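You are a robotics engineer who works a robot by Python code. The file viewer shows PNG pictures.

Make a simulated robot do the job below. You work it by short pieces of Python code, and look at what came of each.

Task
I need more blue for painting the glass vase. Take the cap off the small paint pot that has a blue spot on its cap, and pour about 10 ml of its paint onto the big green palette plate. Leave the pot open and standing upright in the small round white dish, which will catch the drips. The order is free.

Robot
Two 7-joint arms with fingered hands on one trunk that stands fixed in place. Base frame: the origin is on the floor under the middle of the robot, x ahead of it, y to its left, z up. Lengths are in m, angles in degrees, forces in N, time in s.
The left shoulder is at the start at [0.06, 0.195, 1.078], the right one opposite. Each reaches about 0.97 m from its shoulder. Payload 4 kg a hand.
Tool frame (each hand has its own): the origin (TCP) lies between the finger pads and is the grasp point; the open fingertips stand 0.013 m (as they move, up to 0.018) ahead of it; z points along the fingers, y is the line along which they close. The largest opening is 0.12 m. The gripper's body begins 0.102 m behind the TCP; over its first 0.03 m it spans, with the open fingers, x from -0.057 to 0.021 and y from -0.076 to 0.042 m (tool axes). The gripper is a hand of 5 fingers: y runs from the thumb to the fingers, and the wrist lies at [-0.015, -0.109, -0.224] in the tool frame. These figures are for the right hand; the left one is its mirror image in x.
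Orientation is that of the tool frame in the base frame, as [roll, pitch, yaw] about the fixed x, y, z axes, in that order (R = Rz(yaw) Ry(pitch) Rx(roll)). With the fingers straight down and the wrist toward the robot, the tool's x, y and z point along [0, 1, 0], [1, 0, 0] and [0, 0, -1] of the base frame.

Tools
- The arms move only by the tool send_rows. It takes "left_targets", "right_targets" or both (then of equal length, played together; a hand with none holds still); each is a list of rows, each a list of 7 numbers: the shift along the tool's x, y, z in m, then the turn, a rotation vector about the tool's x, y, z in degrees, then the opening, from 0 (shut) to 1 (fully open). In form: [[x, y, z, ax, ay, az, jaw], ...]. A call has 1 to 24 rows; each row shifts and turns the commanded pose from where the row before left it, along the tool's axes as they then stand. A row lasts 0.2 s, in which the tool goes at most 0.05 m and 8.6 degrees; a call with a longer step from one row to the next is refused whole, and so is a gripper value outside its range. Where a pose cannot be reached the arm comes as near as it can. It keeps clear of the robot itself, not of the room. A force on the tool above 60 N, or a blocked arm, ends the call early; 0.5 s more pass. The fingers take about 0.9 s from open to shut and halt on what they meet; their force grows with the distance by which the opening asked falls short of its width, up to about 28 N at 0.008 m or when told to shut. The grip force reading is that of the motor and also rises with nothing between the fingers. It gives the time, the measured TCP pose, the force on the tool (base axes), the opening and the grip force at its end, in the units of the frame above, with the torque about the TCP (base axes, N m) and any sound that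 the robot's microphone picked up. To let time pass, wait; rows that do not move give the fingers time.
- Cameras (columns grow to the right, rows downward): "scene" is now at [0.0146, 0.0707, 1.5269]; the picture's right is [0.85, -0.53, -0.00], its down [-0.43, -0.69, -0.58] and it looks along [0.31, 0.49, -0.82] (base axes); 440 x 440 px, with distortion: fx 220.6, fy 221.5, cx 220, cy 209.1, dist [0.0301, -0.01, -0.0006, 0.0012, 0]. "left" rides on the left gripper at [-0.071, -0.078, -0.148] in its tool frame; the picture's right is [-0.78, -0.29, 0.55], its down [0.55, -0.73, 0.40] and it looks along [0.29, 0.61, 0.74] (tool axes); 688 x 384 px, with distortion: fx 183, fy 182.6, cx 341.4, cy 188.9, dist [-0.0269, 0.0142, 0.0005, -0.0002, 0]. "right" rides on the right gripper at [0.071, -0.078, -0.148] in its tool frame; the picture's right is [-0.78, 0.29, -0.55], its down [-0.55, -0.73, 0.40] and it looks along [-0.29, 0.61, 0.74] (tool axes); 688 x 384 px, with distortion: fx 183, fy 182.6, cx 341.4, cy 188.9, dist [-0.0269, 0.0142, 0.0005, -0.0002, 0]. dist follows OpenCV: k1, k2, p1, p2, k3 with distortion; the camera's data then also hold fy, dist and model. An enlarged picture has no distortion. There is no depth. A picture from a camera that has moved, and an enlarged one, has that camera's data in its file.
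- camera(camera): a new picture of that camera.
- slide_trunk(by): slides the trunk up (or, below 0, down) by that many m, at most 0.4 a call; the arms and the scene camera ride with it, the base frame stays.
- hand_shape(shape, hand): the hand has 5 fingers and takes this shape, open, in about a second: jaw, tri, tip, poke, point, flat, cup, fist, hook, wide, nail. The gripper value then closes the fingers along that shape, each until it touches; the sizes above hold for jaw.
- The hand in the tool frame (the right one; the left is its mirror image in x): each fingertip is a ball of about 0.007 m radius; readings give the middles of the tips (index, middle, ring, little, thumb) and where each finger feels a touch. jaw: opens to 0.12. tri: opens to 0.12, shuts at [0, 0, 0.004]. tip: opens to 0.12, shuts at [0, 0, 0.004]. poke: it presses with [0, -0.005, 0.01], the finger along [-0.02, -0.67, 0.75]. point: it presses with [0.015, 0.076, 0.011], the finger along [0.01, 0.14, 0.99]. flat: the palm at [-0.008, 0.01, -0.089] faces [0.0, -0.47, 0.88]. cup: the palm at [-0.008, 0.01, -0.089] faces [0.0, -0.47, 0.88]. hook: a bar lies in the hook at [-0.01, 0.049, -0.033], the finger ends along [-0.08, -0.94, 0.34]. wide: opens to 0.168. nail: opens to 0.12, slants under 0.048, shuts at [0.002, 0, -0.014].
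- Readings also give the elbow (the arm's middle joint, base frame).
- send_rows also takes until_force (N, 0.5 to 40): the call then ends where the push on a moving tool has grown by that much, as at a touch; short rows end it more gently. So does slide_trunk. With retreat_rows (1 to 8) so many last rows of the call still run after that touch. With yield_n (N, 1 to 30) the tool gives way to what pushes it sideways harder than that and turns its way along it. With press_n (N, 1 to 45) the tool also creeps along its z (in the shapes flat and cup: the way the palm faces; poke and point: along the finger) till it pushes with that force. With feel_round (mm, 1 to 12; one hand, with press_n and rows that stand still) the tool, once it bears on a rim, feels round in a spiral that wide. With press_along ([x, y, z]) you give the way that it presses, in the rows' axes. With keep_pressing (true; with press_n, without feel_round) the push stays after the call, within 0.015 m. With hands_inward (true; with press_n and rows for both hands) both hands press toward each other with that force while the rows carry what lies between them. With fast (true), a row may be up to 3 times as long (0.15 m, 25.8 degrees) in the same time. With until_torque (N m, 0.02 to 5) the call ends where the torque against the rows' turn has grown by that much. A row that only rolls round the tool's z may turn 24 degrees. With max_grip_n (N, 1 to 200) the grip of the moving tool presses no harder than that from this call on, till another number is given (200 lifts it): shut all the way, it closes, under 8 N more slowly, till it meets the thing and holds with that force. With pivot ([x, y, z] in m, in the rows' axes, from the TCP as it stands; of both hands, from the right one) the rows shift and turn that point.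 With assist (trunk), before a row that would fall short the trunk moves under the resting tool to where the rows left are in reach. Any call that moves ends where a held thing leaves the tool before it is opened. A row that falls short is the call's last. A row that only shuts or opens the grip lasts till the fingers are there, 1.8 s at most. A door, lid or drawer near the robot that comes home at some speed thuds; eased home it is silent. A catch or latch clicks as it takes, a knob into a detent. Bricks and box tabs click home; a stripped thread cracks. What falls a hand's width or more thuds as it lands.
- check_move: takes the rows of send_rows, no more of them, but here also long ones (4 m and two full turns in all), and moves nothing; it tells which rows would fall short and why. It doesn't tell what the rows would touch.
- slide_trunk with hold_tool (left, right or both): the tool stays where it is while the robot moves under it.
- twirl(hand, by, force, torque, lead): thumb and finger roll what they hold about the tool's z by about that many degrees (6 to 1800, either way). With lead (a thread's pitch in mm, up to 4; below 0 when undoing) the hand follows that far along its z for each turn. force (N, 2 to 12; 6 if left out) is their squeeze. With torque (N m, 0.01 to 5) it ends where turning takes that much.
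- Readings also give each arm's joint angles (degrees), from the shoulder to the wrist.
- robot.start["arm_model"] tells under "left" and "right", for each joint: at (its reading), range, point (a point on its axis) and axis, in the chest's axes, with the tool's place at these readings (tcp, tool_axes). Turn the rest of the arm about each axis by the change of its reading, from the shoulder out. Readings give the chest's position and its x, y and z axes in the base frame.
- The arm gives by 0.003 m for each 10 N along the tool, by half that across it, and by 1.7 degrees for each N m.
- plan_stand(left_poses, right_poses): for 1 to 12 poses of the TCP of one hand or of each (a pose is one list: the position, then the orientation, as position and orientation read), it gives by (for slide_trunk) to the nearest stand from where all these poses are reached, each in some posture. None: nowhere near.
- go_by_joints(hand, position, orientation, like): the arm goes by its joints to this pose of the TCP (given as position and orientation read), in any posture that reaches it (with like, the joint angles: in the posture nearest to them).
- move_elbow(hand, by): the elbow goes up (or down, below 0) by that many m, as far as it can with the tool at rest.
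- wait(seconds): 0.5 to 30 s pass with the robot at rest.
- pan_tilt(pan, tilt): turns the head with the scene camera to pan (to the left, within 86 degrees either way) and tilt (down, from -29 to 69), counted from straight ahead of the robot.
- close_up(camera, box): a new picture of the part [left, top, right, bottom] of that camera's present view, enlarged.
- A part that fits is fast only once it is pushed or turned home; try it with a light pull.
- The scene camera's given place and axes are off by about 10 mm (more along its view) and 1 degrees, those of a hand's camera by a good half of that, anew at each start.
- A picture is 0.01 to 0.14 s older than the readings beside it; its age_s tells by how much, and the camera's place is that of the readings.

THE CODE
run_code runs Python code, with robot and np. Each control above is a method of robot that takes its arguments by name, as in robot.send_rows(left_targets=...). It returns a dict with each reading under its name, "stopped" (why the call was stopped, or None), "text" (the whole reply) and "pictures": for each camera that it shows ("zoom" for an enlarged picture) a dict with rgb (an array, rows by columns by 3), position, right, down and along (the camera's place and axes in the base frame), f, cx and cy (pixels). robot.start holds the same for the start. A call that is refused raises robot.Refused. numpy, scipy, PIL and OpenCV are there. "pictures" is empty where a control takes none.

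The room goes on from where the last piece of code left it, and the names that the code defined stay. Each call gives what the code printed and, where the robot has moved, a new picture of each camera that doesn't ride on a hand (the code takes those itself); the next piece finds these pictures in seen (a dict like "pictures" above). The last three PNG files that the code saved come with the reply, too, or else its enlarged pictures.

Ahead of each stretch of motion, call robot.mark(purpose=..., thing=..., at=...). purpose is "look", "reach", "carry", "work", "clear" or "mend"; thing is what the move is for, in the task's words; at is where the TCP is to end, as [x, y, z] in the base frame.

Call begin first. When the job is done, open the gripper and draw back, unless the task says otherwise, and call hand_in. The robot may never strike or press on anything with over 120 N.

Request:
begin()

```text
The code runs in /workdir/runs/start0.
time: 0.0
left_position: [0.3259, 0.5051, 1.0924]
left_orientation: [-179.9, 0.1, 90.1]
left_contact_force: [0.7, 0.0, 0.3]
left_wrist_torque: [-0.01, -0.01, -0.01]
left_finger_gap: 0.1197
left_gripper_force: 0.1
left_shape: jaw
left_fingertips: [[-0.0066, 0.0674, 0.0051], [0.0115, 0.067, 0.0049], [0.0281, 0.068, -0.0001], [0.043, 0.0688, -0.0181], [0.0, -0.0671, 0.0021]]
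left_joint angles: [5.8, -27.2, -23.5, 119.8, -9.0, 44.1, -33.6]
left_elbow: [-0.0732, 0.3117, 1.3888]
right_position: [0.5595, 0.0773, 1.0499]
right_orientation: [-179.9, 0.0, 90.0]
right_contact_force: [0.3, -0.1, 0.2]
right_wrist_torque: [-0.01, 0.01, 0.0]
right_finger_gap: 0.1195
right_gripper_force: 0.0
right_shape: jaw
right_fingertips: [[0.0062, 0.0674, 0.0051], [-0.0109, 0.0664, 0.0053], [-0.0272, 0.0686, -0.0004], [-0.0425, 0.0689, -0.018], [0.0002, -0.0676, 0.002]]
right_joint angles: [-25.6, 28.9, 10.7, 92.8, 123.6, -49.6, -117.8]
right_elbow: [0.2427, -0.2065, 1.3809]
trunk travel left (down, up): [-0.5, 0.09]
chest position: [0.0008, 0.0008, 1.0765]
chest axes: [[1.0, 0.0, -0.001], [0.0, 1.0, -0.0011], [0.001, 0.0011, 1.0]]
head pan, tilt: [58.0, 54.5]
at 0 s; pictures: scene
```

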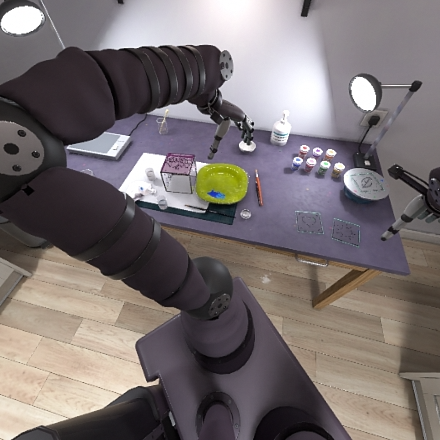

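```python
import numpy as np, json
from PIL import Image
print({k:v for k,v in robot.start.items() if k not in('pictures','text')})
print({k:v for k,v in robot.start['pictures']['scene'].items() if k!='rgb'})
def save(p,name,scale=1):
    im=Image.fromarray(np.array(p['rgb']).astype(np.uint8))
    if scale!=1: im=im.resize((int(im.width*scale),int(im.height*scale)),Image.LANCZOS)
    im.save(name)
z1=robot.close_up(camera='scene',box=[120,100,280,260])
z2=robot.close_up(camera='scene',box=[275,125,365,215])
z3=robot.close_up(camera='scene',box=[205,100,295,190])
for z in (z1,z2,z3):
    print({k:(v if k!='rgb' else np.array(v).shape) for k,v in z['pictures']['zoom'].items()})
save(z1['pictures']['zoom'],'z1.png');save(z2['pictures']['zoom'],'z2.png');save(z3['pictures']['zoom'],'z3.png')
```

```text
{'stopped': None, 'time': 0.0, 'left_position': [0.3259, 0.5051, 1.0924], 'left_orientation': [-179.9, 0.1, 90.1], 'left_contact_force': [0.7, 0.0, 0.3], 'left_wrist_torque': [-0.01, -0.01, -0.01], 'left_finger_gap': 0.1197, 'left_gripper_force': 0.1, 'left_shape': 'jaw', 'left_fingertips': [[-0.0066, 0.0674, 0.0051], [0.0115, 0.067, 0.0049], [0.0281, 0.068, -0.0001], [0.043, 0.0688, -0.0181], [0.0, -0.0671, 0.0021]], 'left_joint angles': [5.8, -27.2, -23.5, 119.8, -9.0, 44.1, -33.6], 'left_elbow': [-0.0732, 0.3117, 1.3888], 'right_position': [0.5595, 0.0773, 1.0499], 'right_orientation': [-179.9, 0.0, 90.0], 'right_contact_force': [0.3, -0.1, 0.2], 'right_wrist_torque': [-0.01, 0.01, 0.0], 'right_finger_gap': 0.1195, 'right_gripper_force': 0.0, 'right_shape': 'jaw', 'right_fingertips': [[0.0062, 0.0674, 0.0051], [-0.0109, 0.0664, 0.0053], [-0.0272, 0.0686, -0.0004], [-0.0425, 0.0689, -0.018], [0.0002, -0.0676, 0.002]], 'right_joint angles': [-25.6, 28.9, 10.7, 92.8, 123.6,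 -49.6, -117.8], 'right_elbow': [0.2427, -0.2065, 1.3809], 'trunk travel left (down, up)': [-0.5, 0.09], 'chest position': [0.0008, 0.0008, 1.0765], 'chest axes': [[1.0, 0.0, -0.001], [0.0, 1.0, -0.0011], [0.001, 0.0011, 1.0]], 'head pan, tilt': [58.0, 54.5], 'arm_model': {'left': {'at': [5.78, -27.19, -23.51, 119.81, -8.99, 44.12, -33.57], 'range': [[-129.0, 129.0], [-84.0, 118.0], [-147.0, 147.0], [2.0, 147.0], [-164.0, 164.0], [-115.0, 115.0], [-172.0, 172.0]], 'point': [[0.0591, 0.1366, -0.1556], [0.059, 0.1934, 0.0006], [0.0108, 0.221, 0.0905], [-0.0724, 0.3077, 0.3091], [0.0285, 0.3709, 0.316], [0.2153, 0.5176, 0.2408], [0.2574, 0.5177, 0.185]], 'axis': [[-0.0009, 0.3419, 0.9398], [-0.1004, 0.935, -0.3402], [0.4554, -0.2608, -0.8513], [-0.445, 0.7615, -0.4714], [-0.8955, -0.3852, 0.2231], [-0.4413, 0.8336, -0.3322], [-0.6025, -0.0009, 0.7981]], 'slides': [False, False, False, False, False, False, False], 'tcp': [0.3241, 0.5029, 0.0172], 'tool_axes': [[0.0, 1.0, 0.0011], [1.0, 0.0, 0.0009], [0.0009, 0.0011, -1.0]]}, 'right': {'at': [-25.6, 28.88, 10.72, 92.81, 123.55, -49.59, -117.75], 'range': [[-129.0, 129.0], [-84.0, 118.0], [-147.0, 147.0], [2.0, 147.0], [-164.0, 164.0], [-115.0, 115.0], [-172.0, 172.0]], 'point': [[0.0591, -0.1387, -0.1559], [0.059, -0.1958, 0.0001], [0.1049, -0.207, 0.0947], [0.2383, -0.2077, 0.3055], [0.3322, -0.1341, 0.3043], [0.4484, 0.0583, 0.1969], [0.4906, 0.0584, 0.1411]], 'axis': [[0.0009, 0.3439, -0.939], [-0.4325, 0.8468, 0.3098], [0.4347, -0.1052, 0.8944], [-0.5718, 0.735, 0.3644], [0.6736, 0.6742, -0.3029], [0.7063, -0.4665, 0.5326], [0.6025, 0.0011, -0.7981]], 'slides': [False, False, False, False, False, False, False], 'tcp': [0.5572, 0.0737, -0.0266], 'tool_axes': [[0.0, 1.0, 0.0014], [1.0, 0.0, 0.0009], [0.0009, 0.0014, -1.0]]}}}
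{'position': array([0.0146, 0.0707, 1.5269]), 'right': array([ 8.484e-01, -5.294e-01, -2.000e-04]), 'down': array([-0.4317, -0.6916, -0.5791]), 'along': array([ 0.3064,  0.4914, -0.8152]), 'f': 220.6, 'cx': 220.0, 'cy': 209.1, 'fy': 221.5, 'dist': array([ 0.0301, -0.01  , -0.0006,  0.0012,  0.    ]), 'model': 'radial', 'age_s': 0.113}
{'position': array([0.0146, 0.0707, 1.5269]), 'right': array([ 8.484e-01, -5.294e-01, -2.000e-04]), 'down': array([-0.4317, -0.6916, -0.5791]), 'along': array([ 0.3064,  0.4914, -0.8152]), 'f': 609.2, 'cx': 274.7, 'cy': 298.8, 'age_s': 0.113, 'rgb': (440, 440, 3)}
{'position': array([0.0146, 0.0707, 1.5269]), 'right': array([ 8.484e-01, -5.294e-01, -2.000e-04]), 'down': array([-0.4317, -0.6916, -0.5791]), 'along': array([ 0.3064,  0.4914, -0.8152]), 'f': 1090.6, 'cx': -268.9, 'cy': 411.0, 'age_s': 0.113, 'rgb': (440, 440, 3)}
{'position': array([0.0146, 0.0707, 1.5269]), 'right': array([ 8.484e-01, -5.294e-01, -2.000e-04]), 'down': array([-0.4317, -0.6916, -0.5791]), 'along': array([ 0.3064,  0.4914, -0.8152]), 'f': 1083.7, 'cx': 73.5, 'cy': 531.2, 'age_s': 0.113, 'rgb': (440, 440, 3)}
at 0 s; pictures: z1.png, z2.png, z3.png
```

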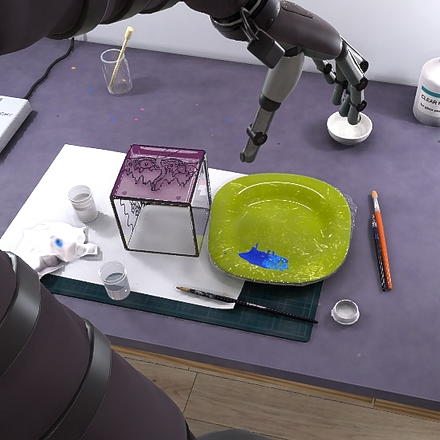

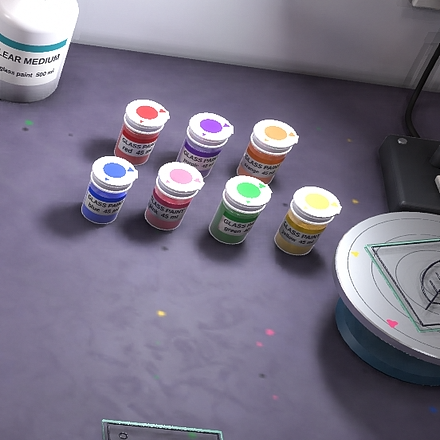

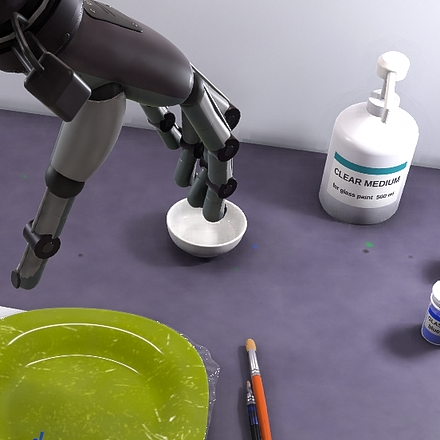

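```python
z1=robot.close_up(camera='scene',box=[286,143,326,183])
L=robot.camera(camera='left');R=robot.camera(camera='right')
print(L['pictures'].keys())
L0=L['pictures']['left'];R0=R['pictures']['right']
for p in (L0,R0): print({k:v for k,v in p.items() if k!='rgb'})
save(z1['pictures']['zoom'],'z1.png',2);save(L0,'z2.png',2);save(R0,'z3.png',2)
```

```text
dict_keys(['left'])
{'position': array([0.2478, 0.4348, 1.242 ]), 'right': array([-0.2925, -0.7854, -0.5456]), 'down': array([-0.7358,  0.5492, -0.3962]), 'along': array([ 0.6108,  0.2856, -0.7385]), 'f': 183.0, 'cx': 341.4, 'cy': 188.9, 'fy': 182.6, 'dist': array([-0.0269,  0.0142,  0.0005, -0.0002,  0.    ]), 'model': 'radial', 'age_s': 0.116}
{'position': array([0.4814, 0.1476, 1.1977]), 'right': array([ 0.2917, -0.784 ,  0.548 ]), 'down': array([-0.7353, -0.5502, -0.3958]), 'along': array([ 0.6118, -0.2875, -0.7369]), 'f': 183.0, 'cx': 341.4, 'cy': 188.9, 'fy': 182.6, 'dist': array([-0.0269,  0.0142,  0.0005, -0.0002,  0.    ]), 'model': 'radial', 'age_s': 0.123}
at 0 s; pictures: z1.png, z2.png, z3.png
```

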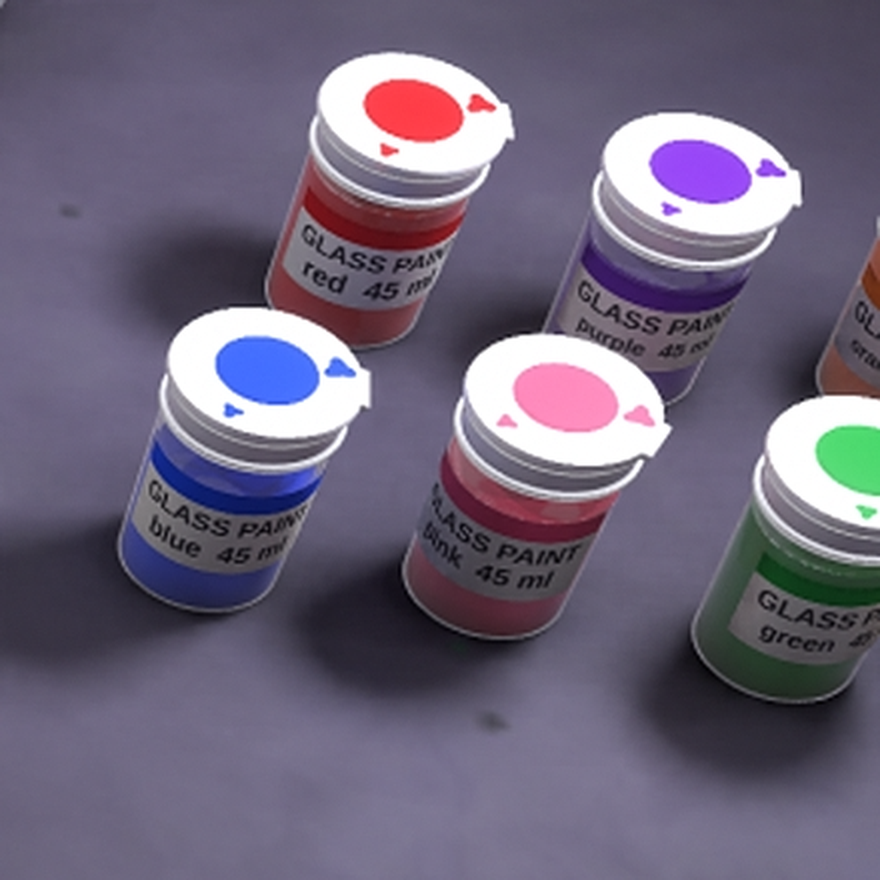

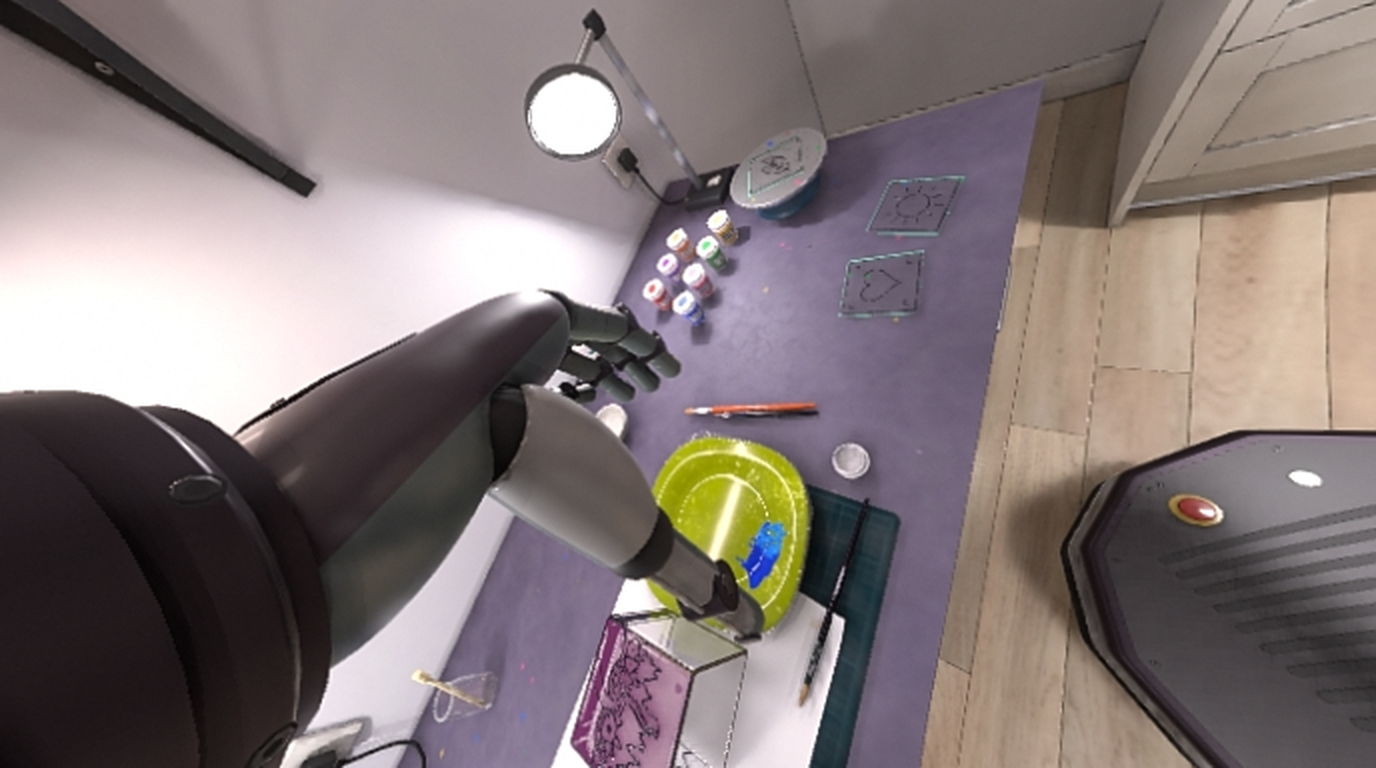

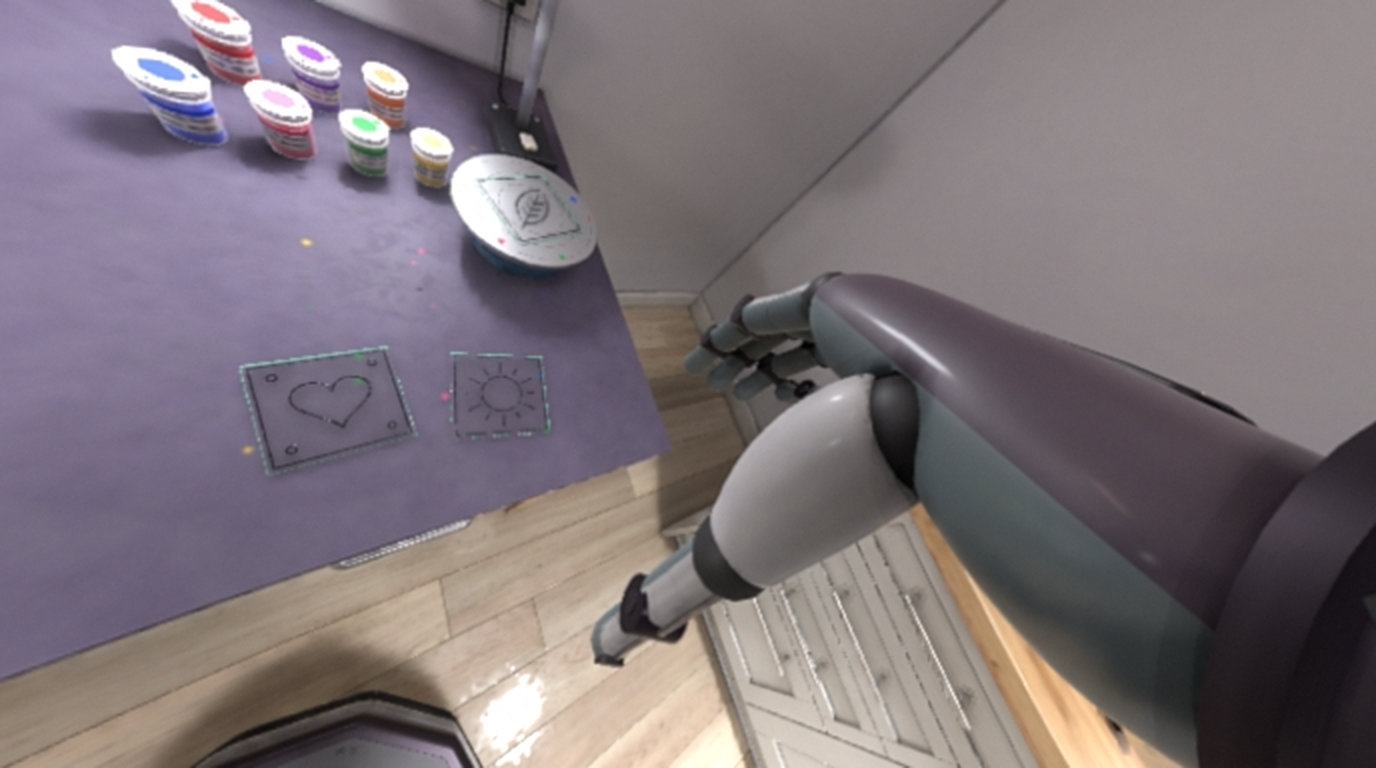

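```python
def zoom(cam,box):
    return robot.close_up(camera=cam,box=box)['pictures']['zoom']
zr=zoom('right',[40,0,155,90]); zl=zoom('left',[310,110,380,180]); zs=zoom('scene',[226,194,266,234]); zs2=zoom('scene',[227,126,267,166])
for z in (zr,zl,zs,zs2): print({k:(v if k!='rgb' else np.array(v).shape) for k,v in z.items()})
save(zr,'z1.png',2);save(zl,'z2.png',2)
Image.fromarray(np.hstack([zs['rgb'],zs2['rgb']]).astype(np.uint8)).resize((1320,660),Image.LANCZOS).save('z3.png')
```

```text
{'position': array([0.4814, 0.1476, 1.1977]), 'right': array([ 0.2917, -0.784 ,  0.548 ]), 'down': array([-0.7353, -0.5502, -0.3958]), 'along': array([ 0.6118, -0.2875, -0.7369]), 'f': 755.1, 'cx': 1326.3, 'cy': 777.9, 'age_s': 0.123, 'rgb': (382, 688, 3)}
{'position': array([0.2478, 0.4348, 1.242 ]), 'right': array([-0.2925, -0.7854, -0.5456]), 'down': array([-0.7358,  0.5492, -0.3962]), 'along': array([ 0.6108,  0.2856, -0.7385]), 'f': 990.9, 'cx': 324.3, 'cy': 430.5, 'age_s': 0.116, 'rgb': (382, 688, 3)}
{'position': array([0.0146, 0.0707, 1.5269]), 'right': array([ 8.484e-01, -5.294e-01, -2.000e-04]), 'down': array([-0.4317, -0.6916, -0.5791]), 'along': array([ 0.3064,  0.4914, -0.8152]), 'f': 2433.2, 'cx': -66.3, 'cy': 166.3, 'age_s': 0.113, 'rgb': (440, 440, 3)}
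{'position': array([0.0146, 0.0707, 1.5269]), 'right': array([ 8.484e-01, -5.294e-01, -2.000e-04]), 'down': array([-0.4317, -0.6916, -0.5791]), 'along': array([ 0.3064,  0.4914, -0.8152]), 'f': 2433.2, 'cx': -76.3, 'cy': 909.9, 'age_s': 0.113, 'rgb': (440, 440, 3)}
at 0 s; pictures: z1.png, z2.png, z3.png
```

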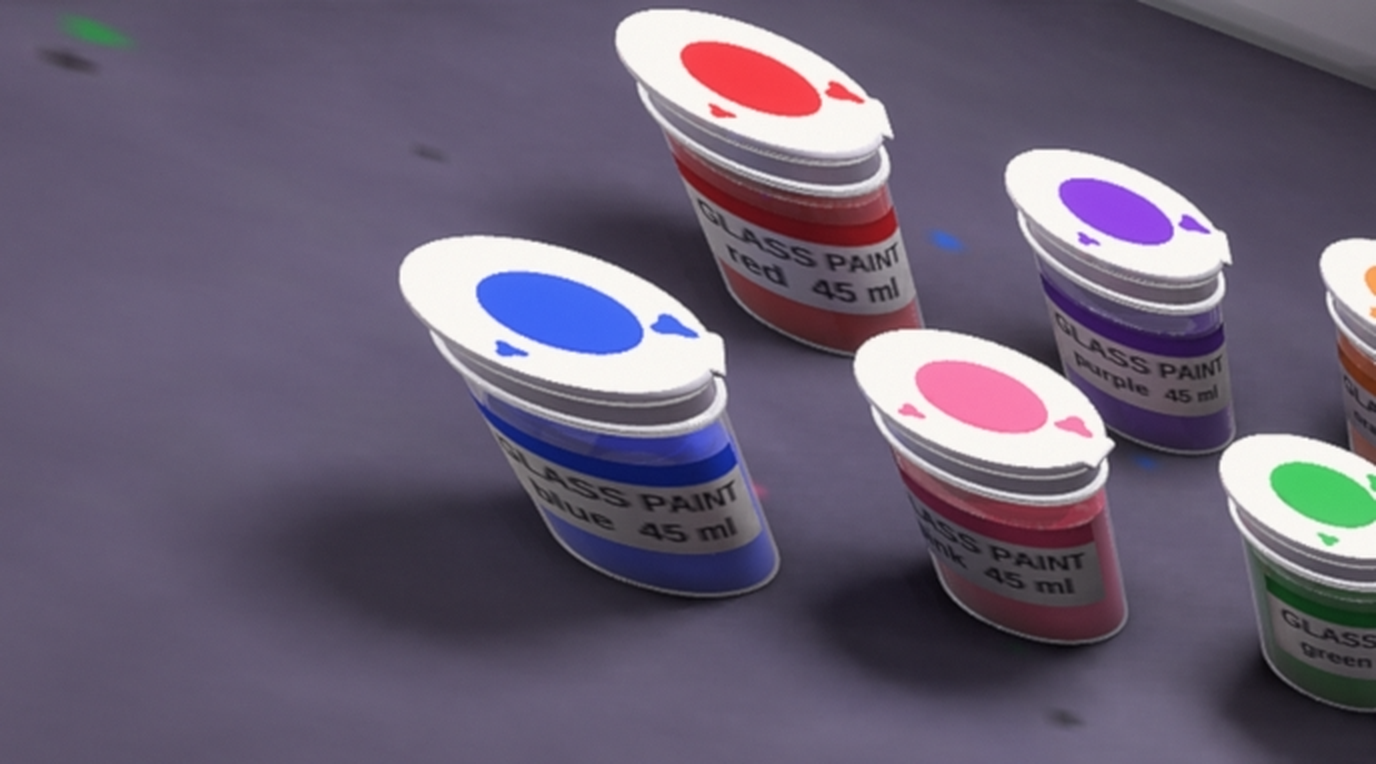

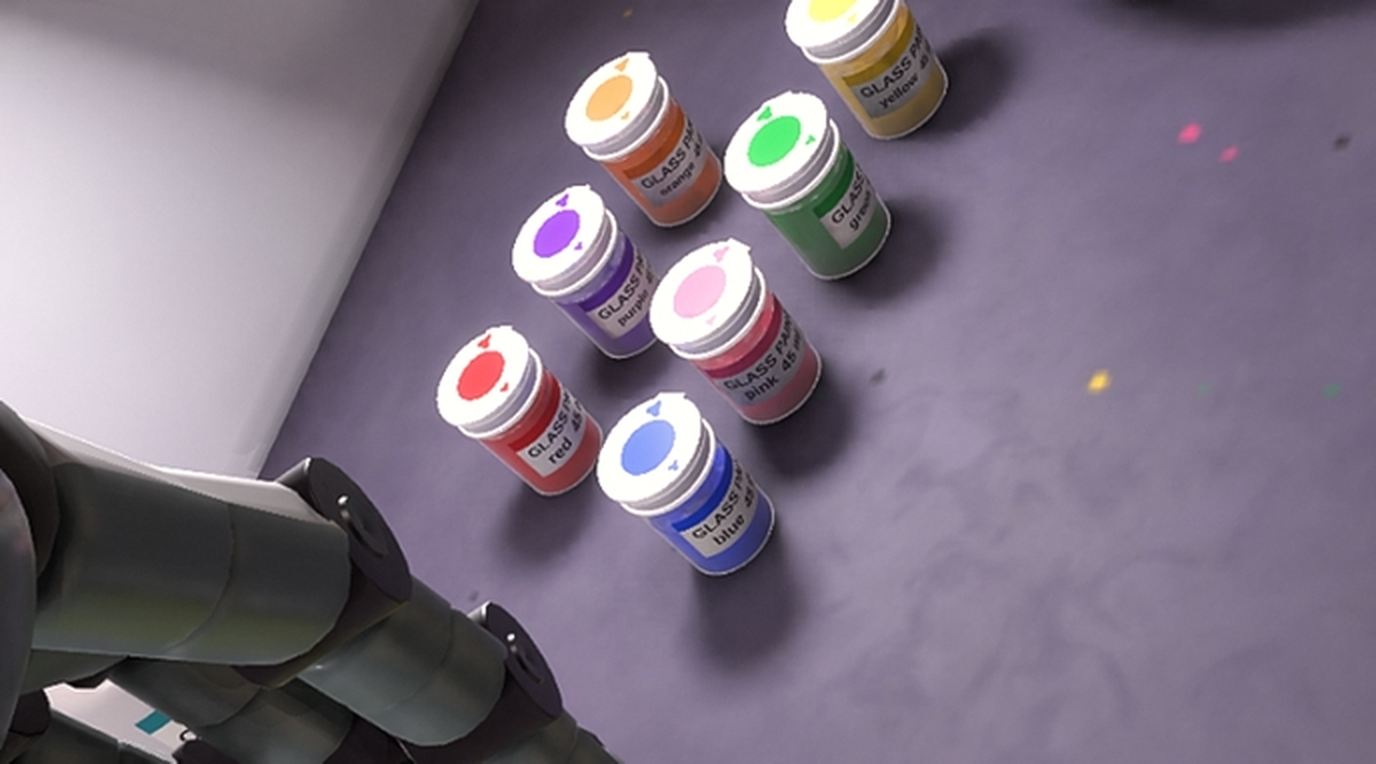

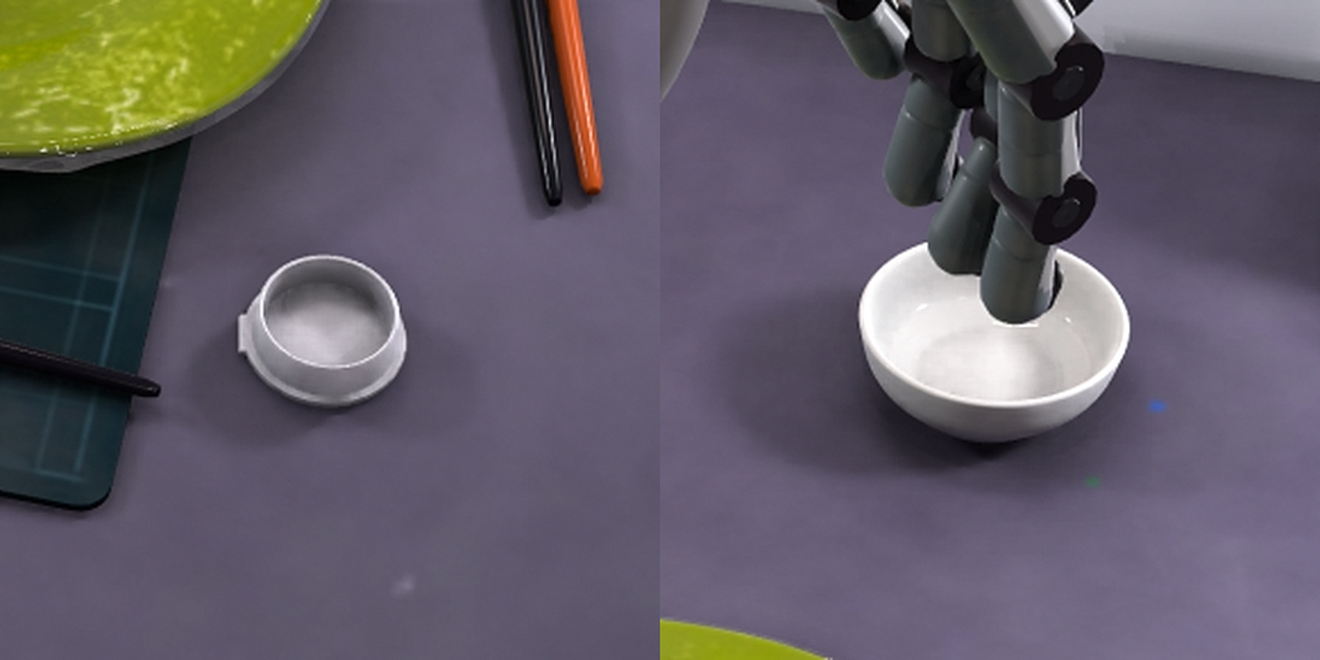

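```python
import cv2
from scipy.spatial.transform import Rotation as Rot
from scipy import ndimage as ndi
def ray(p,u,v):
    fy=p.get('fy',p['f'])
    if 'dist' in p and p['dist'] is not None:
        K=np.array([[p['f'],0,p['cx']],[0,fy,p['cy']],[0,0,1.]])
        x,y=cv2.undistortPoints(np.array([[[u,v]]],float),K,np.array(p['dist'],float))[0,0]
    else: x,y=(u-p['cx'])/p['f'],(v-p['cy'])/fy
    d=np.array(p['right'])*x+np.array(p['down'])*y+np.array(p['along'])
    return np.array(p['position']),d/np.linalg.norm(d)
def proj(p,X):
    X=np.atleast_2d(X)-np.array(p['position'])
    c=np.c_[X@np.array(p['right']),X@np.array(p['down']),X@np.array(p['along'])]
    fy=p.get('fy',p['f'])
    if 'dist' in p and p['dist'] is not None:
        K=np.array([[p['f'],0,p['cx']],[0,fy,p['cy']],[0,0,1.]])
        return cv2.projectPoints(c,np.zeros(3),np.zeros(3),K,np.array(p['dist'],float))[0][:,0]
    return np.c_[p['f']*c[:,0]/c[:,2]+p['cx'],fy*c[:,1]/c[:,2]+p['cy']]
def tri(rs):
    A=np.zeros((3,3));b=np.zeros(3)
    for o,d in rs:
        M=np.eye(3)-np.outer(d,d);A+=M;b+=M@o
    X=np.linalg.solve(A,b)
    return X,[np.linalg.norm(np.cross(X-o,d)) for o,d in rs]
def onz(p,u,v,z):
    o,d=ray(p,u,v);return o+d*(z-o[2])/d[2]
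zsp=zoom('scene',[286,143,326,183])
np.set_printoptions(precision=4,suppress=True)
pts={'blue':((268,371),(559,312),(648,446)),'red':((414,110),(751,79),(481,375)),'pink':((566,397),(981,396),(699,291)),'purple':((701,171),(1115,211),(556,234))}
for k,(a,b,c) in pts.items():
    rs=[ray(zsp,a[0]/2,a[1]/2),ray(zr,b[0]/2,b[1]/2),ray(zl,c[0]/2,c[1]/2)]
    print(k,tri(rs),tri(rs[1:]))
# table specks
for k,(a,b,c) in {'blk':((491,720),(1064,717),(878,376))}.items():
    rs=[ray(zsp,a[0]/2,a[1]/2),ray(zr,b[0]/2,b[1]/2),ray(zl,c[0]/2,c[1]/2)]
    print(k,tri(rs),tri(rs[1:]))
print('yellow',tri([ray(R0,306/2,242/2),ray(zl,1099/2,381/2)]))
print('pinkspeck',tri([ray(R0,421/2,251/2),ray(zl,1189/2,133/2)]))
print('heartcorner',tri([ray(R0,270/2,474/2),ray(L0,920/2,315/2)]),tri([ray(R0,239/2,366/2),ray(L0,839/2,316/2)]))
```

```text
blue (array([0.7379, 0.5441, 0.8221]), [np.float64(0.004406443909228489), np.float64(0.004317989858926232), np.float64(0.0001171871402553601)]) (array([0.7385, 0.5448, 0.8242]), [np.float64(0.002103877323655844), np.float64(0.0021038773236558375)])
red (array([0.8227, 0.5878, 0.8231]), [np.float64(0.004225836397443837), np.float64(0.0045610496691256), np.float64(0.00039051250299368677)]) (array([0.824 , 0.5886, 0.8246]), [np.float64(0.0024504721825115362), np.float64(0.002450472182511653)])
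pink (array([0.7857, 0.5057, 0.8211]), [np.float64(0.004113733116693356), np.float64(0.004423454641345555), np.float64(0.00042037113313520604)]) (array([0.7862, 0.5065, 0.8231]), [np.float64(0.002366716920854808), np.float64(0.0023667169208548594)])
purple (array([0.8617, 0.5408, 0.8222]), [np.float64(0.004015209056520299), np.float64(0.00464547647423963), np.float64(0.00083809983812147)]) (array([0.8627, 0.5418, 0.8236]), [np.float64(0.0026634597244842716), np.float64(0.0026634597244843575)])
blk (array([0.759 , 0.4757, 0.766 ]), [np.float64(0.0043218692510487555), np.float64(0.004323281106478292), np.float64(0.000251757658142293)]) (array([0.7589, 0.4762, 0.7689]), [np.float64(0.002100983765815235), np.float64(0.0021009837658154417)])
yellow (array([0.6969, 0.4195, 0.7678]), [np.float64(0.0016959704862249893), np.float64(0.0016959704862251092)])
pinkspeck (array([0.7657, 0.3517, 0.7654]), [np.float64(0.0022247884493075526), np.float64(0.0022247884493075084)])
heartcorner (array([0.5056, 0.2836, 0.7607]), [np.float64(0.0013496721615427238), np.float64(0.0013496721615426038)]) (array([0.5672, 0.3592, 0.7691]), [np.float64(0.0003776572489939034), np.float64(0.0003776572489941004)])
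at 0 s; pictures: 012_zoom.png
```

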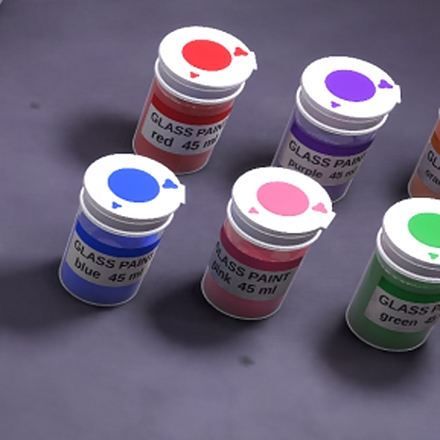

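```python
S0=robot.camera(camera='scene')['pictures']['scene']
def topmap(p,z,x0=0.1,x1=1.1,y0=-0.1,y1=1.1,res=0.001,grid=0.1):
    xs=np.arange(x1,x0,-res);ys=np.arange(y1,y0,-res)
    X,Y=np.meshgrid(xs,ys,indexing='ij')
    P=np.c_[X.ravel(),Y.ravel(),np.full(X.size,z)]
    uv=proj(p,P).astype(np.float32)
    dep=(P-np.array(p['position']))@np.array(p['along'])
    uv[dep<0.05]=-10
    im=cv2.remap(np.array(p['rgb']).astype(np.uint8),uv[:,0].reshape(X.shape),uv[:,1].reshape(X.shape),cv2.INTER_CUBIC)
    im=np.ascontiguousarray(im)
    for x in np.arange(np.ceil(x0/grid)*grid,x1,grid):
        r=int(round((x1-x)/res));cv2.line(im,(0,r),(im.shape[1],r),(255,255,0),1);cv2.putText(im,'%.2f'%x,(2,r-2),0,0.45,(255,60,0),1)
    for y in np.arange(np.ceil(y0/grid)*grid,y1,grid):
        c=int(round((y1-y)/res));cv2.line(im,(c,0),(c,im.shape[0]),(255,255,0),1);cv2.putText(im,'%.2f'%y,(c+2,12),0,0.45,(255,60,0),1)
    return im
zw=zoom('scene',[130,70,420,360])
Image.fromarray(topmap(zw,0.765,0.0,1.1,0.0,1.2)).save('z1.png')
Image.fromarray(topmap(L0,0.765,0.0,1.1,0.0,1.2)).save('z2.png')
```

```text
at 0 s; pictures: z1.png, z2.png
```

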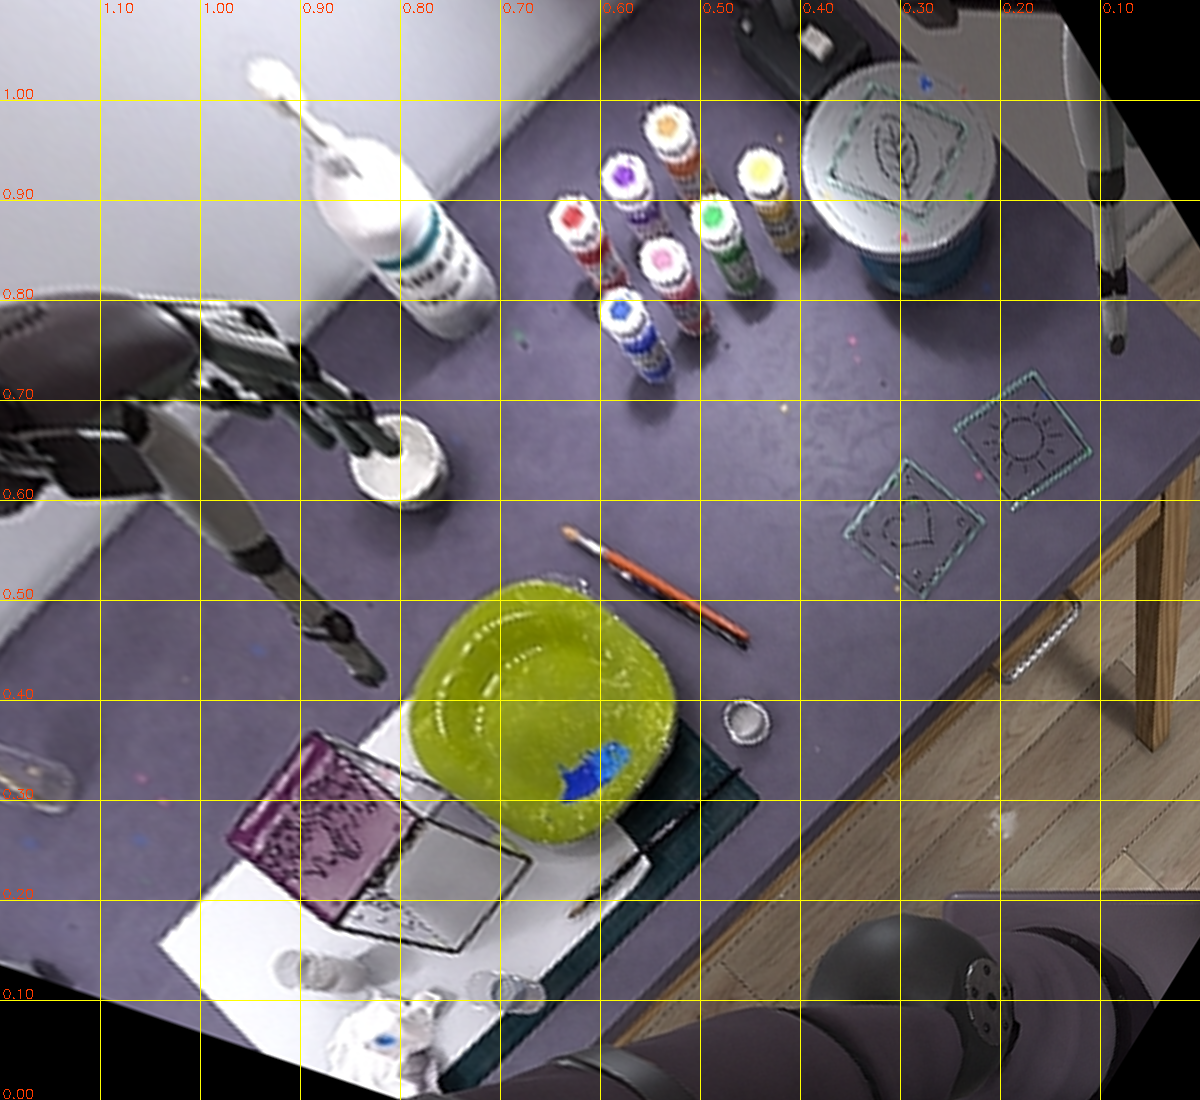

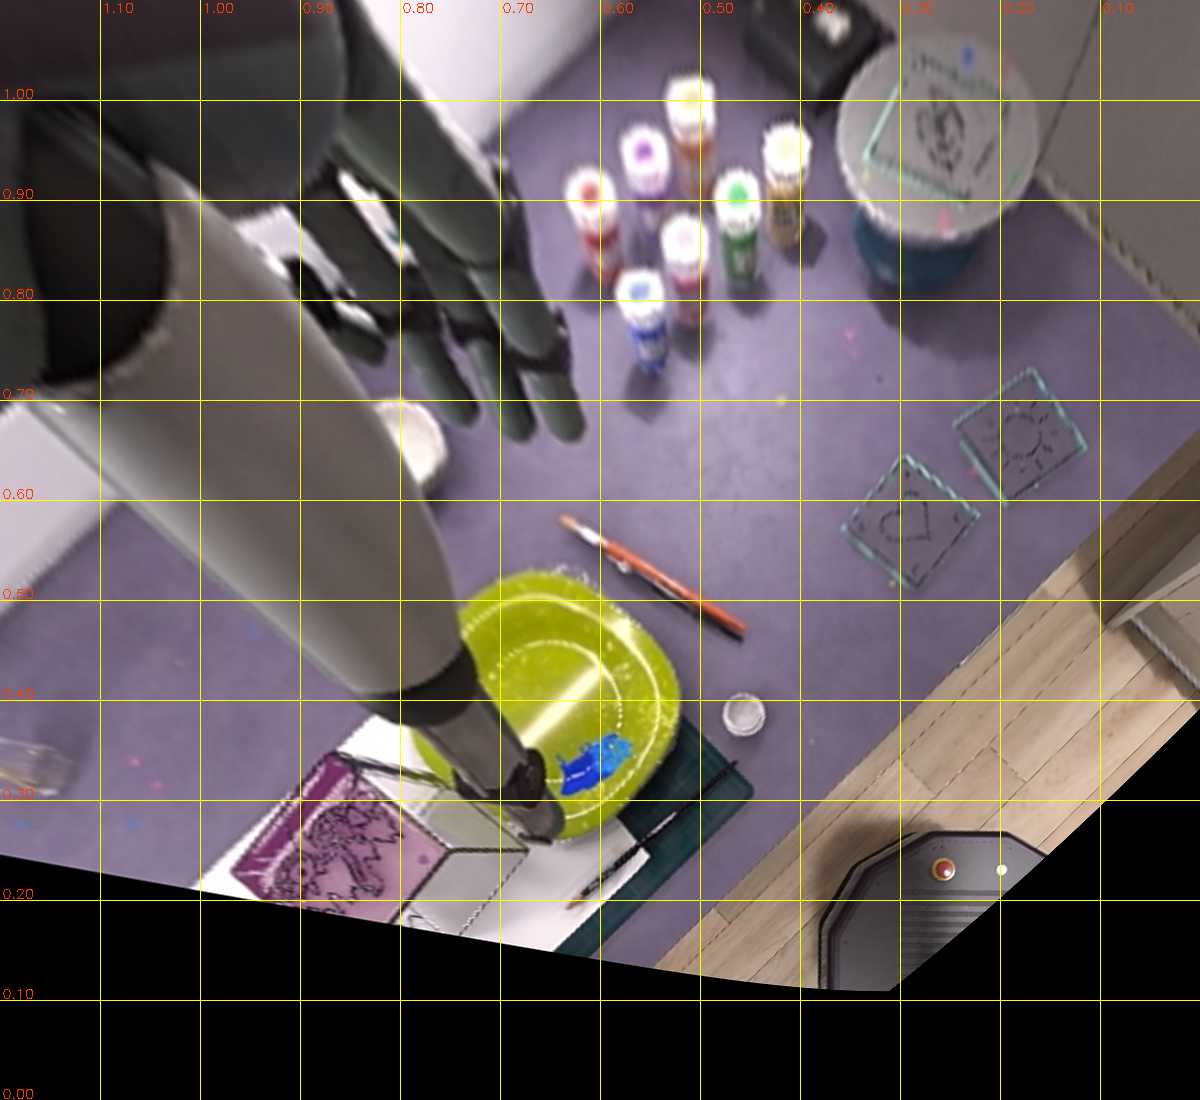

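```python
zb=zoom('right',[52,16,120,80])
zd=zoom('left',[286,192,326,232])
print({k:(v if k!='rgb' else np.array(v).shape) for k,v in zb.items()})
def grid_save(p,name,scale=2,crop=None,step=50):
    im=np.array(p['rgb']).astype(np.uint8)
    im=cv2.resize(im,None,fx=scale,fy=scale,interpolation=cv2.INTER_CUBIC)
    Image.fromarray(im).save(name)
def circ(c,r,n=90,ax=(0,0,1)):
    ax=np.array(ax,float);ax/=np.linalg.norm(ax)
    a=np.cross(ax,[0,1,0.01]);a/=np.linalg.norm(a);b=np.cross(ax,a)
    t=np.linspace(0,2*np.pi,n)
    return np.array(c)+r*(np.outer(np.cos(t),a)+np.outer(np.sin(t),b))
def overlay(p,curves,name,scale=2,crop=None,dots=False):
    im=np.array(p['rgb']).astype(np.uint8)
    im=np.ascontiguousarray(cv2.resize(im,None,fx=scale,fy=scale,interpolation=cv2.INTER_CUBIC))
    cols=[(255,0,0),(0,255,0),(255,160,0),(0,255,255),(255,0,255),(255,255,0)]
    for i,c in enumerate(curves):
        uv=(proj(p,c)+0.5)*scale-0.5
        if len(uv)==1 or dots:
            for q in uv: cv2.circle(im,(int(q[0]),int(q[1])),2,cols[i%6],-1)
        else: cv2.polylines(im,[np.round(uv*8).astype(np.int32)],False,cols[i%6],1,cv2.LINE_AA,3)
    if crop: im=im[crop[1]:crop[3],crop[0]:crop[2]]
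    if name: Image.fromarray(im).save(name)
    return im
from scipy.optimize import least_squares
def fitcirc(p,uvs,z):
    P=np.array([onz(p,u,v,z) for u,v in uvs])[:,:2]
    f=lambda q:np.linalg.norm(P-q[:2],axis=1)-q[2]
    s=least_squares(f,[*P.mean(0),0.02]);return s.x,np.abs(s.fun).max()
print('cap R',fitcirc(zr,np.array([(400,275),(415,247),(460,236),(560,253),(660,305),(705,380),(650,396),(560,384),(470,348),(420,310)])/2,0.823))
print('bottom R',fitcirc(zr,np.array([(555,540),(600,573),(660,593),(720,596),(760,588),(779,565)])/2,0.766))
print('cap S',fitcirc(zsp,np.array([(167,355),(190,320),(250,307),(320,325),(357,360),(345,418),(290,438),(220,425),(180,393)])/2,0.823))
print('bottom S',fitcirc(zsp,np.array([(118,548),(135,585),(170,604),(210,611),(250,603),(277,580)])/2,0.766))
print('cap L',fitcirc(zl,np.array([(597,468),(610,430),(640,402),(700,410),(698,450),(670,490),(630,507),(605,495)])/2,0.823))
print('bottom L',fitcirc(zl,np.array([(700,570),(720,574),(750,562),(770,535),(773,510)])/2,0.766))
for z in (0.785,0.79,0.795,0.80):
  print('dish rim',z,fitcirc(zs2,(np.array([(859,318),(875,272),(915,246),(1085,257),(1120,295),(1130,330),(1110,372),(1060,400),(1000,408),(930,397),(880,365)])-[660,0])/1.5,z))
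save(zb,'z1.png',2);save(zd,'z2.png',2);save(zs2,'z3.png',2)
```

```text
{'position': array([0.4814, 0.1476, 1.1977]), 'right': array([ 0.2917, -0.784 ,  0.548 ]), 'down': array([-0.7353, -0.5502, -0.3958]), 'along': array([ 0.6118, -0.2875, -0.7369]), 'f': 1074.0, 'cx': 1809.0, 'cy': 1005.0, 'age_s': 0.123, 'rgb': (382, 688, 3)}
cap R (array([0.7405, 0.5474, 0.0197]), np.float64(0.002057451056533016))
bottom R (array([0.7436, 0.5518, 0.0177]), np.float64(0.00031053281295481336))
cap S (array([0.7307, 0.5397, 0.0201]), np.float64(0.00039126855784659895))
bottom S (array([0.7351, 0.5422, 0.0174]), np.float64(0.0005145326217952106))
cap L (array([0.7355, 0.5441, 0.021 ]), np.float64(0.0006638055152652471))
bottom L (array([0.7408, 0.5454, 0.0168]), np.float64(0.0002786035744276015))
dish rim 0.785 (array([0.6252, 0.7845, 0.0426]), np.float64(0.000807546489683196))
dish rim 0.79 (array([0.6211, 0.7797, 0.0423]), np.float64(0.00080210406804513))
dish rim 0.795 (array([0.617 , 0.7749, 0.042 ]), np.float64(0.0007966616467488252))
dish rim 0.8 (array([0.6129, 0.7701, 0.0417]), np.float64(0.0007912192251854772))
at 0 s; pictures: z1.png, z2.png, z3.png
```

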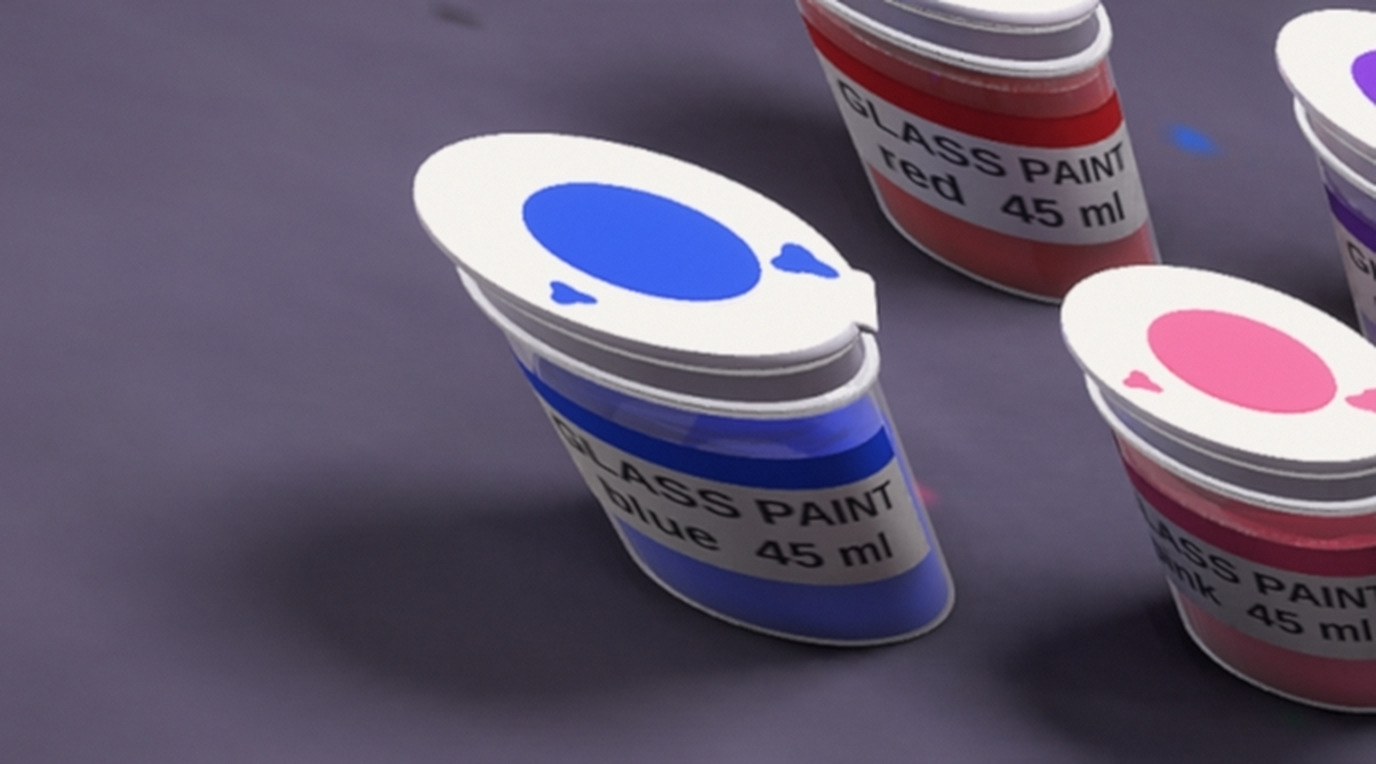

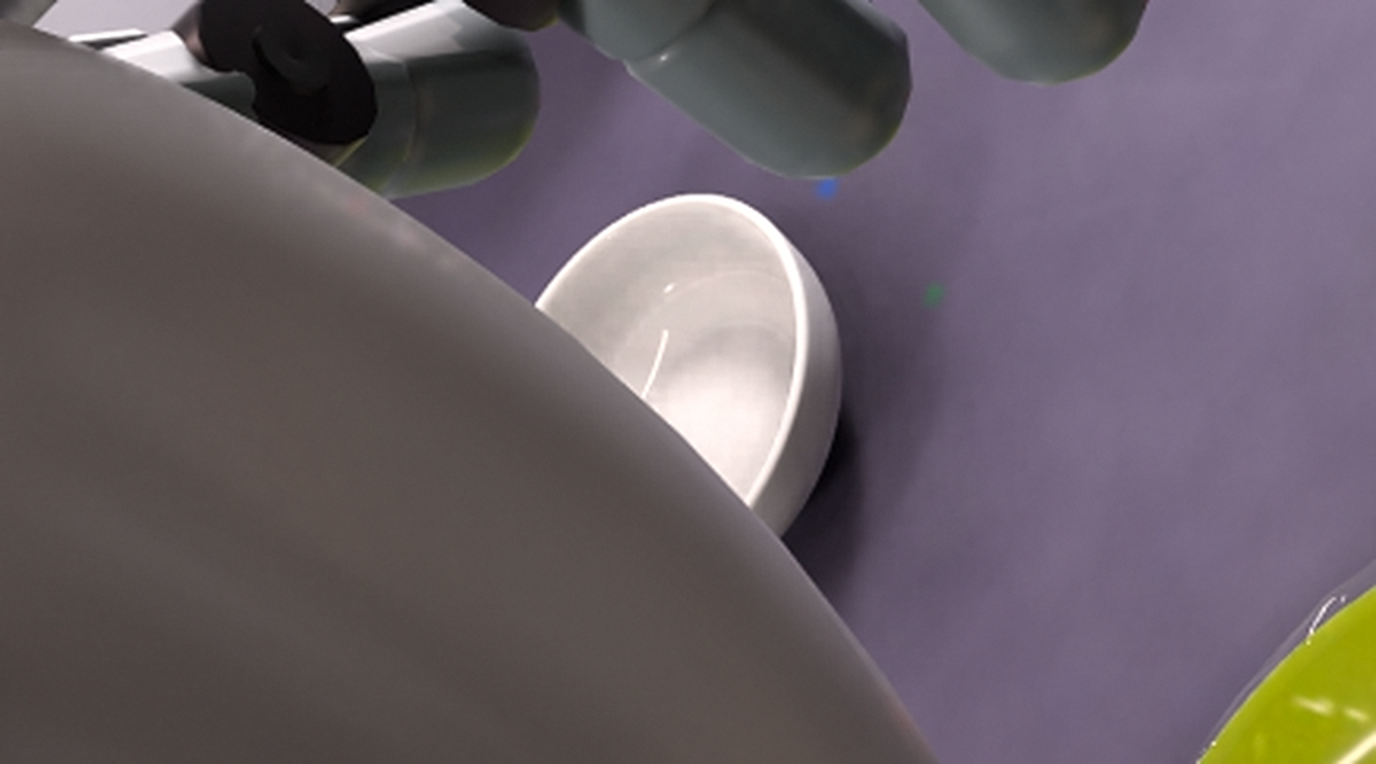

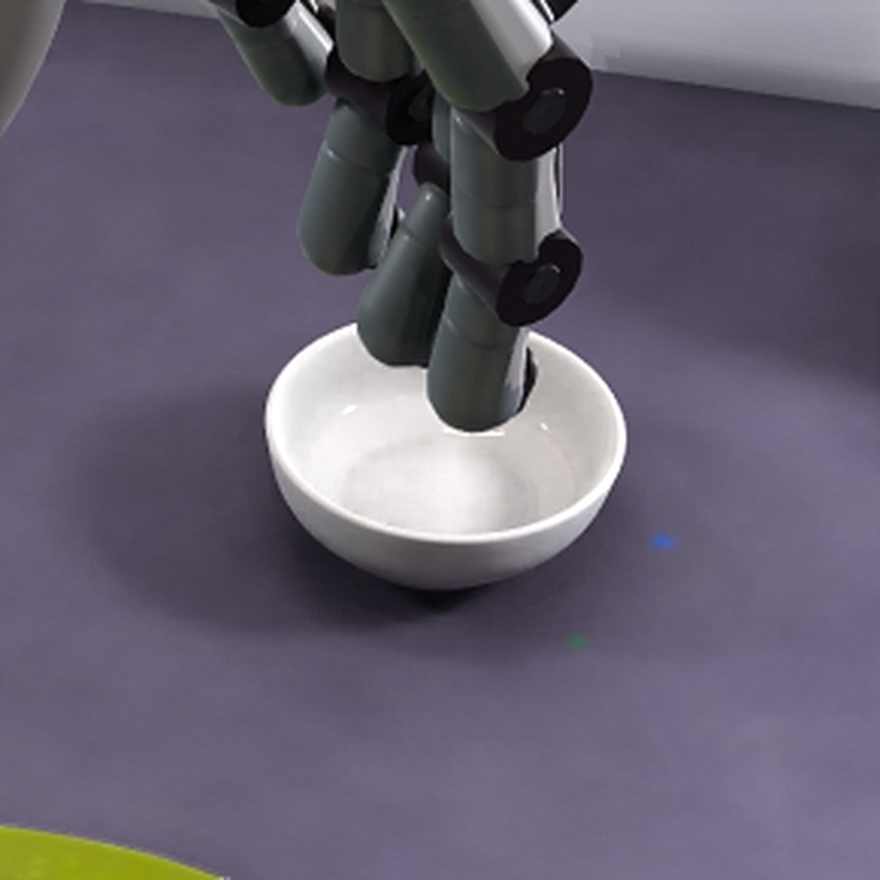

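```python
za=zoom('scene',[135,160,175,200]); zc=zoom('scene',[143,184,183,224]); ze=zoom('left',[405,210,445,250])
save(za,'z1.png',2);save(zc,'z2.png',2);save(ze,'z3.png',2)
```

```text
at 0 s; pictures: z1.png, z2.png, z3.png
```

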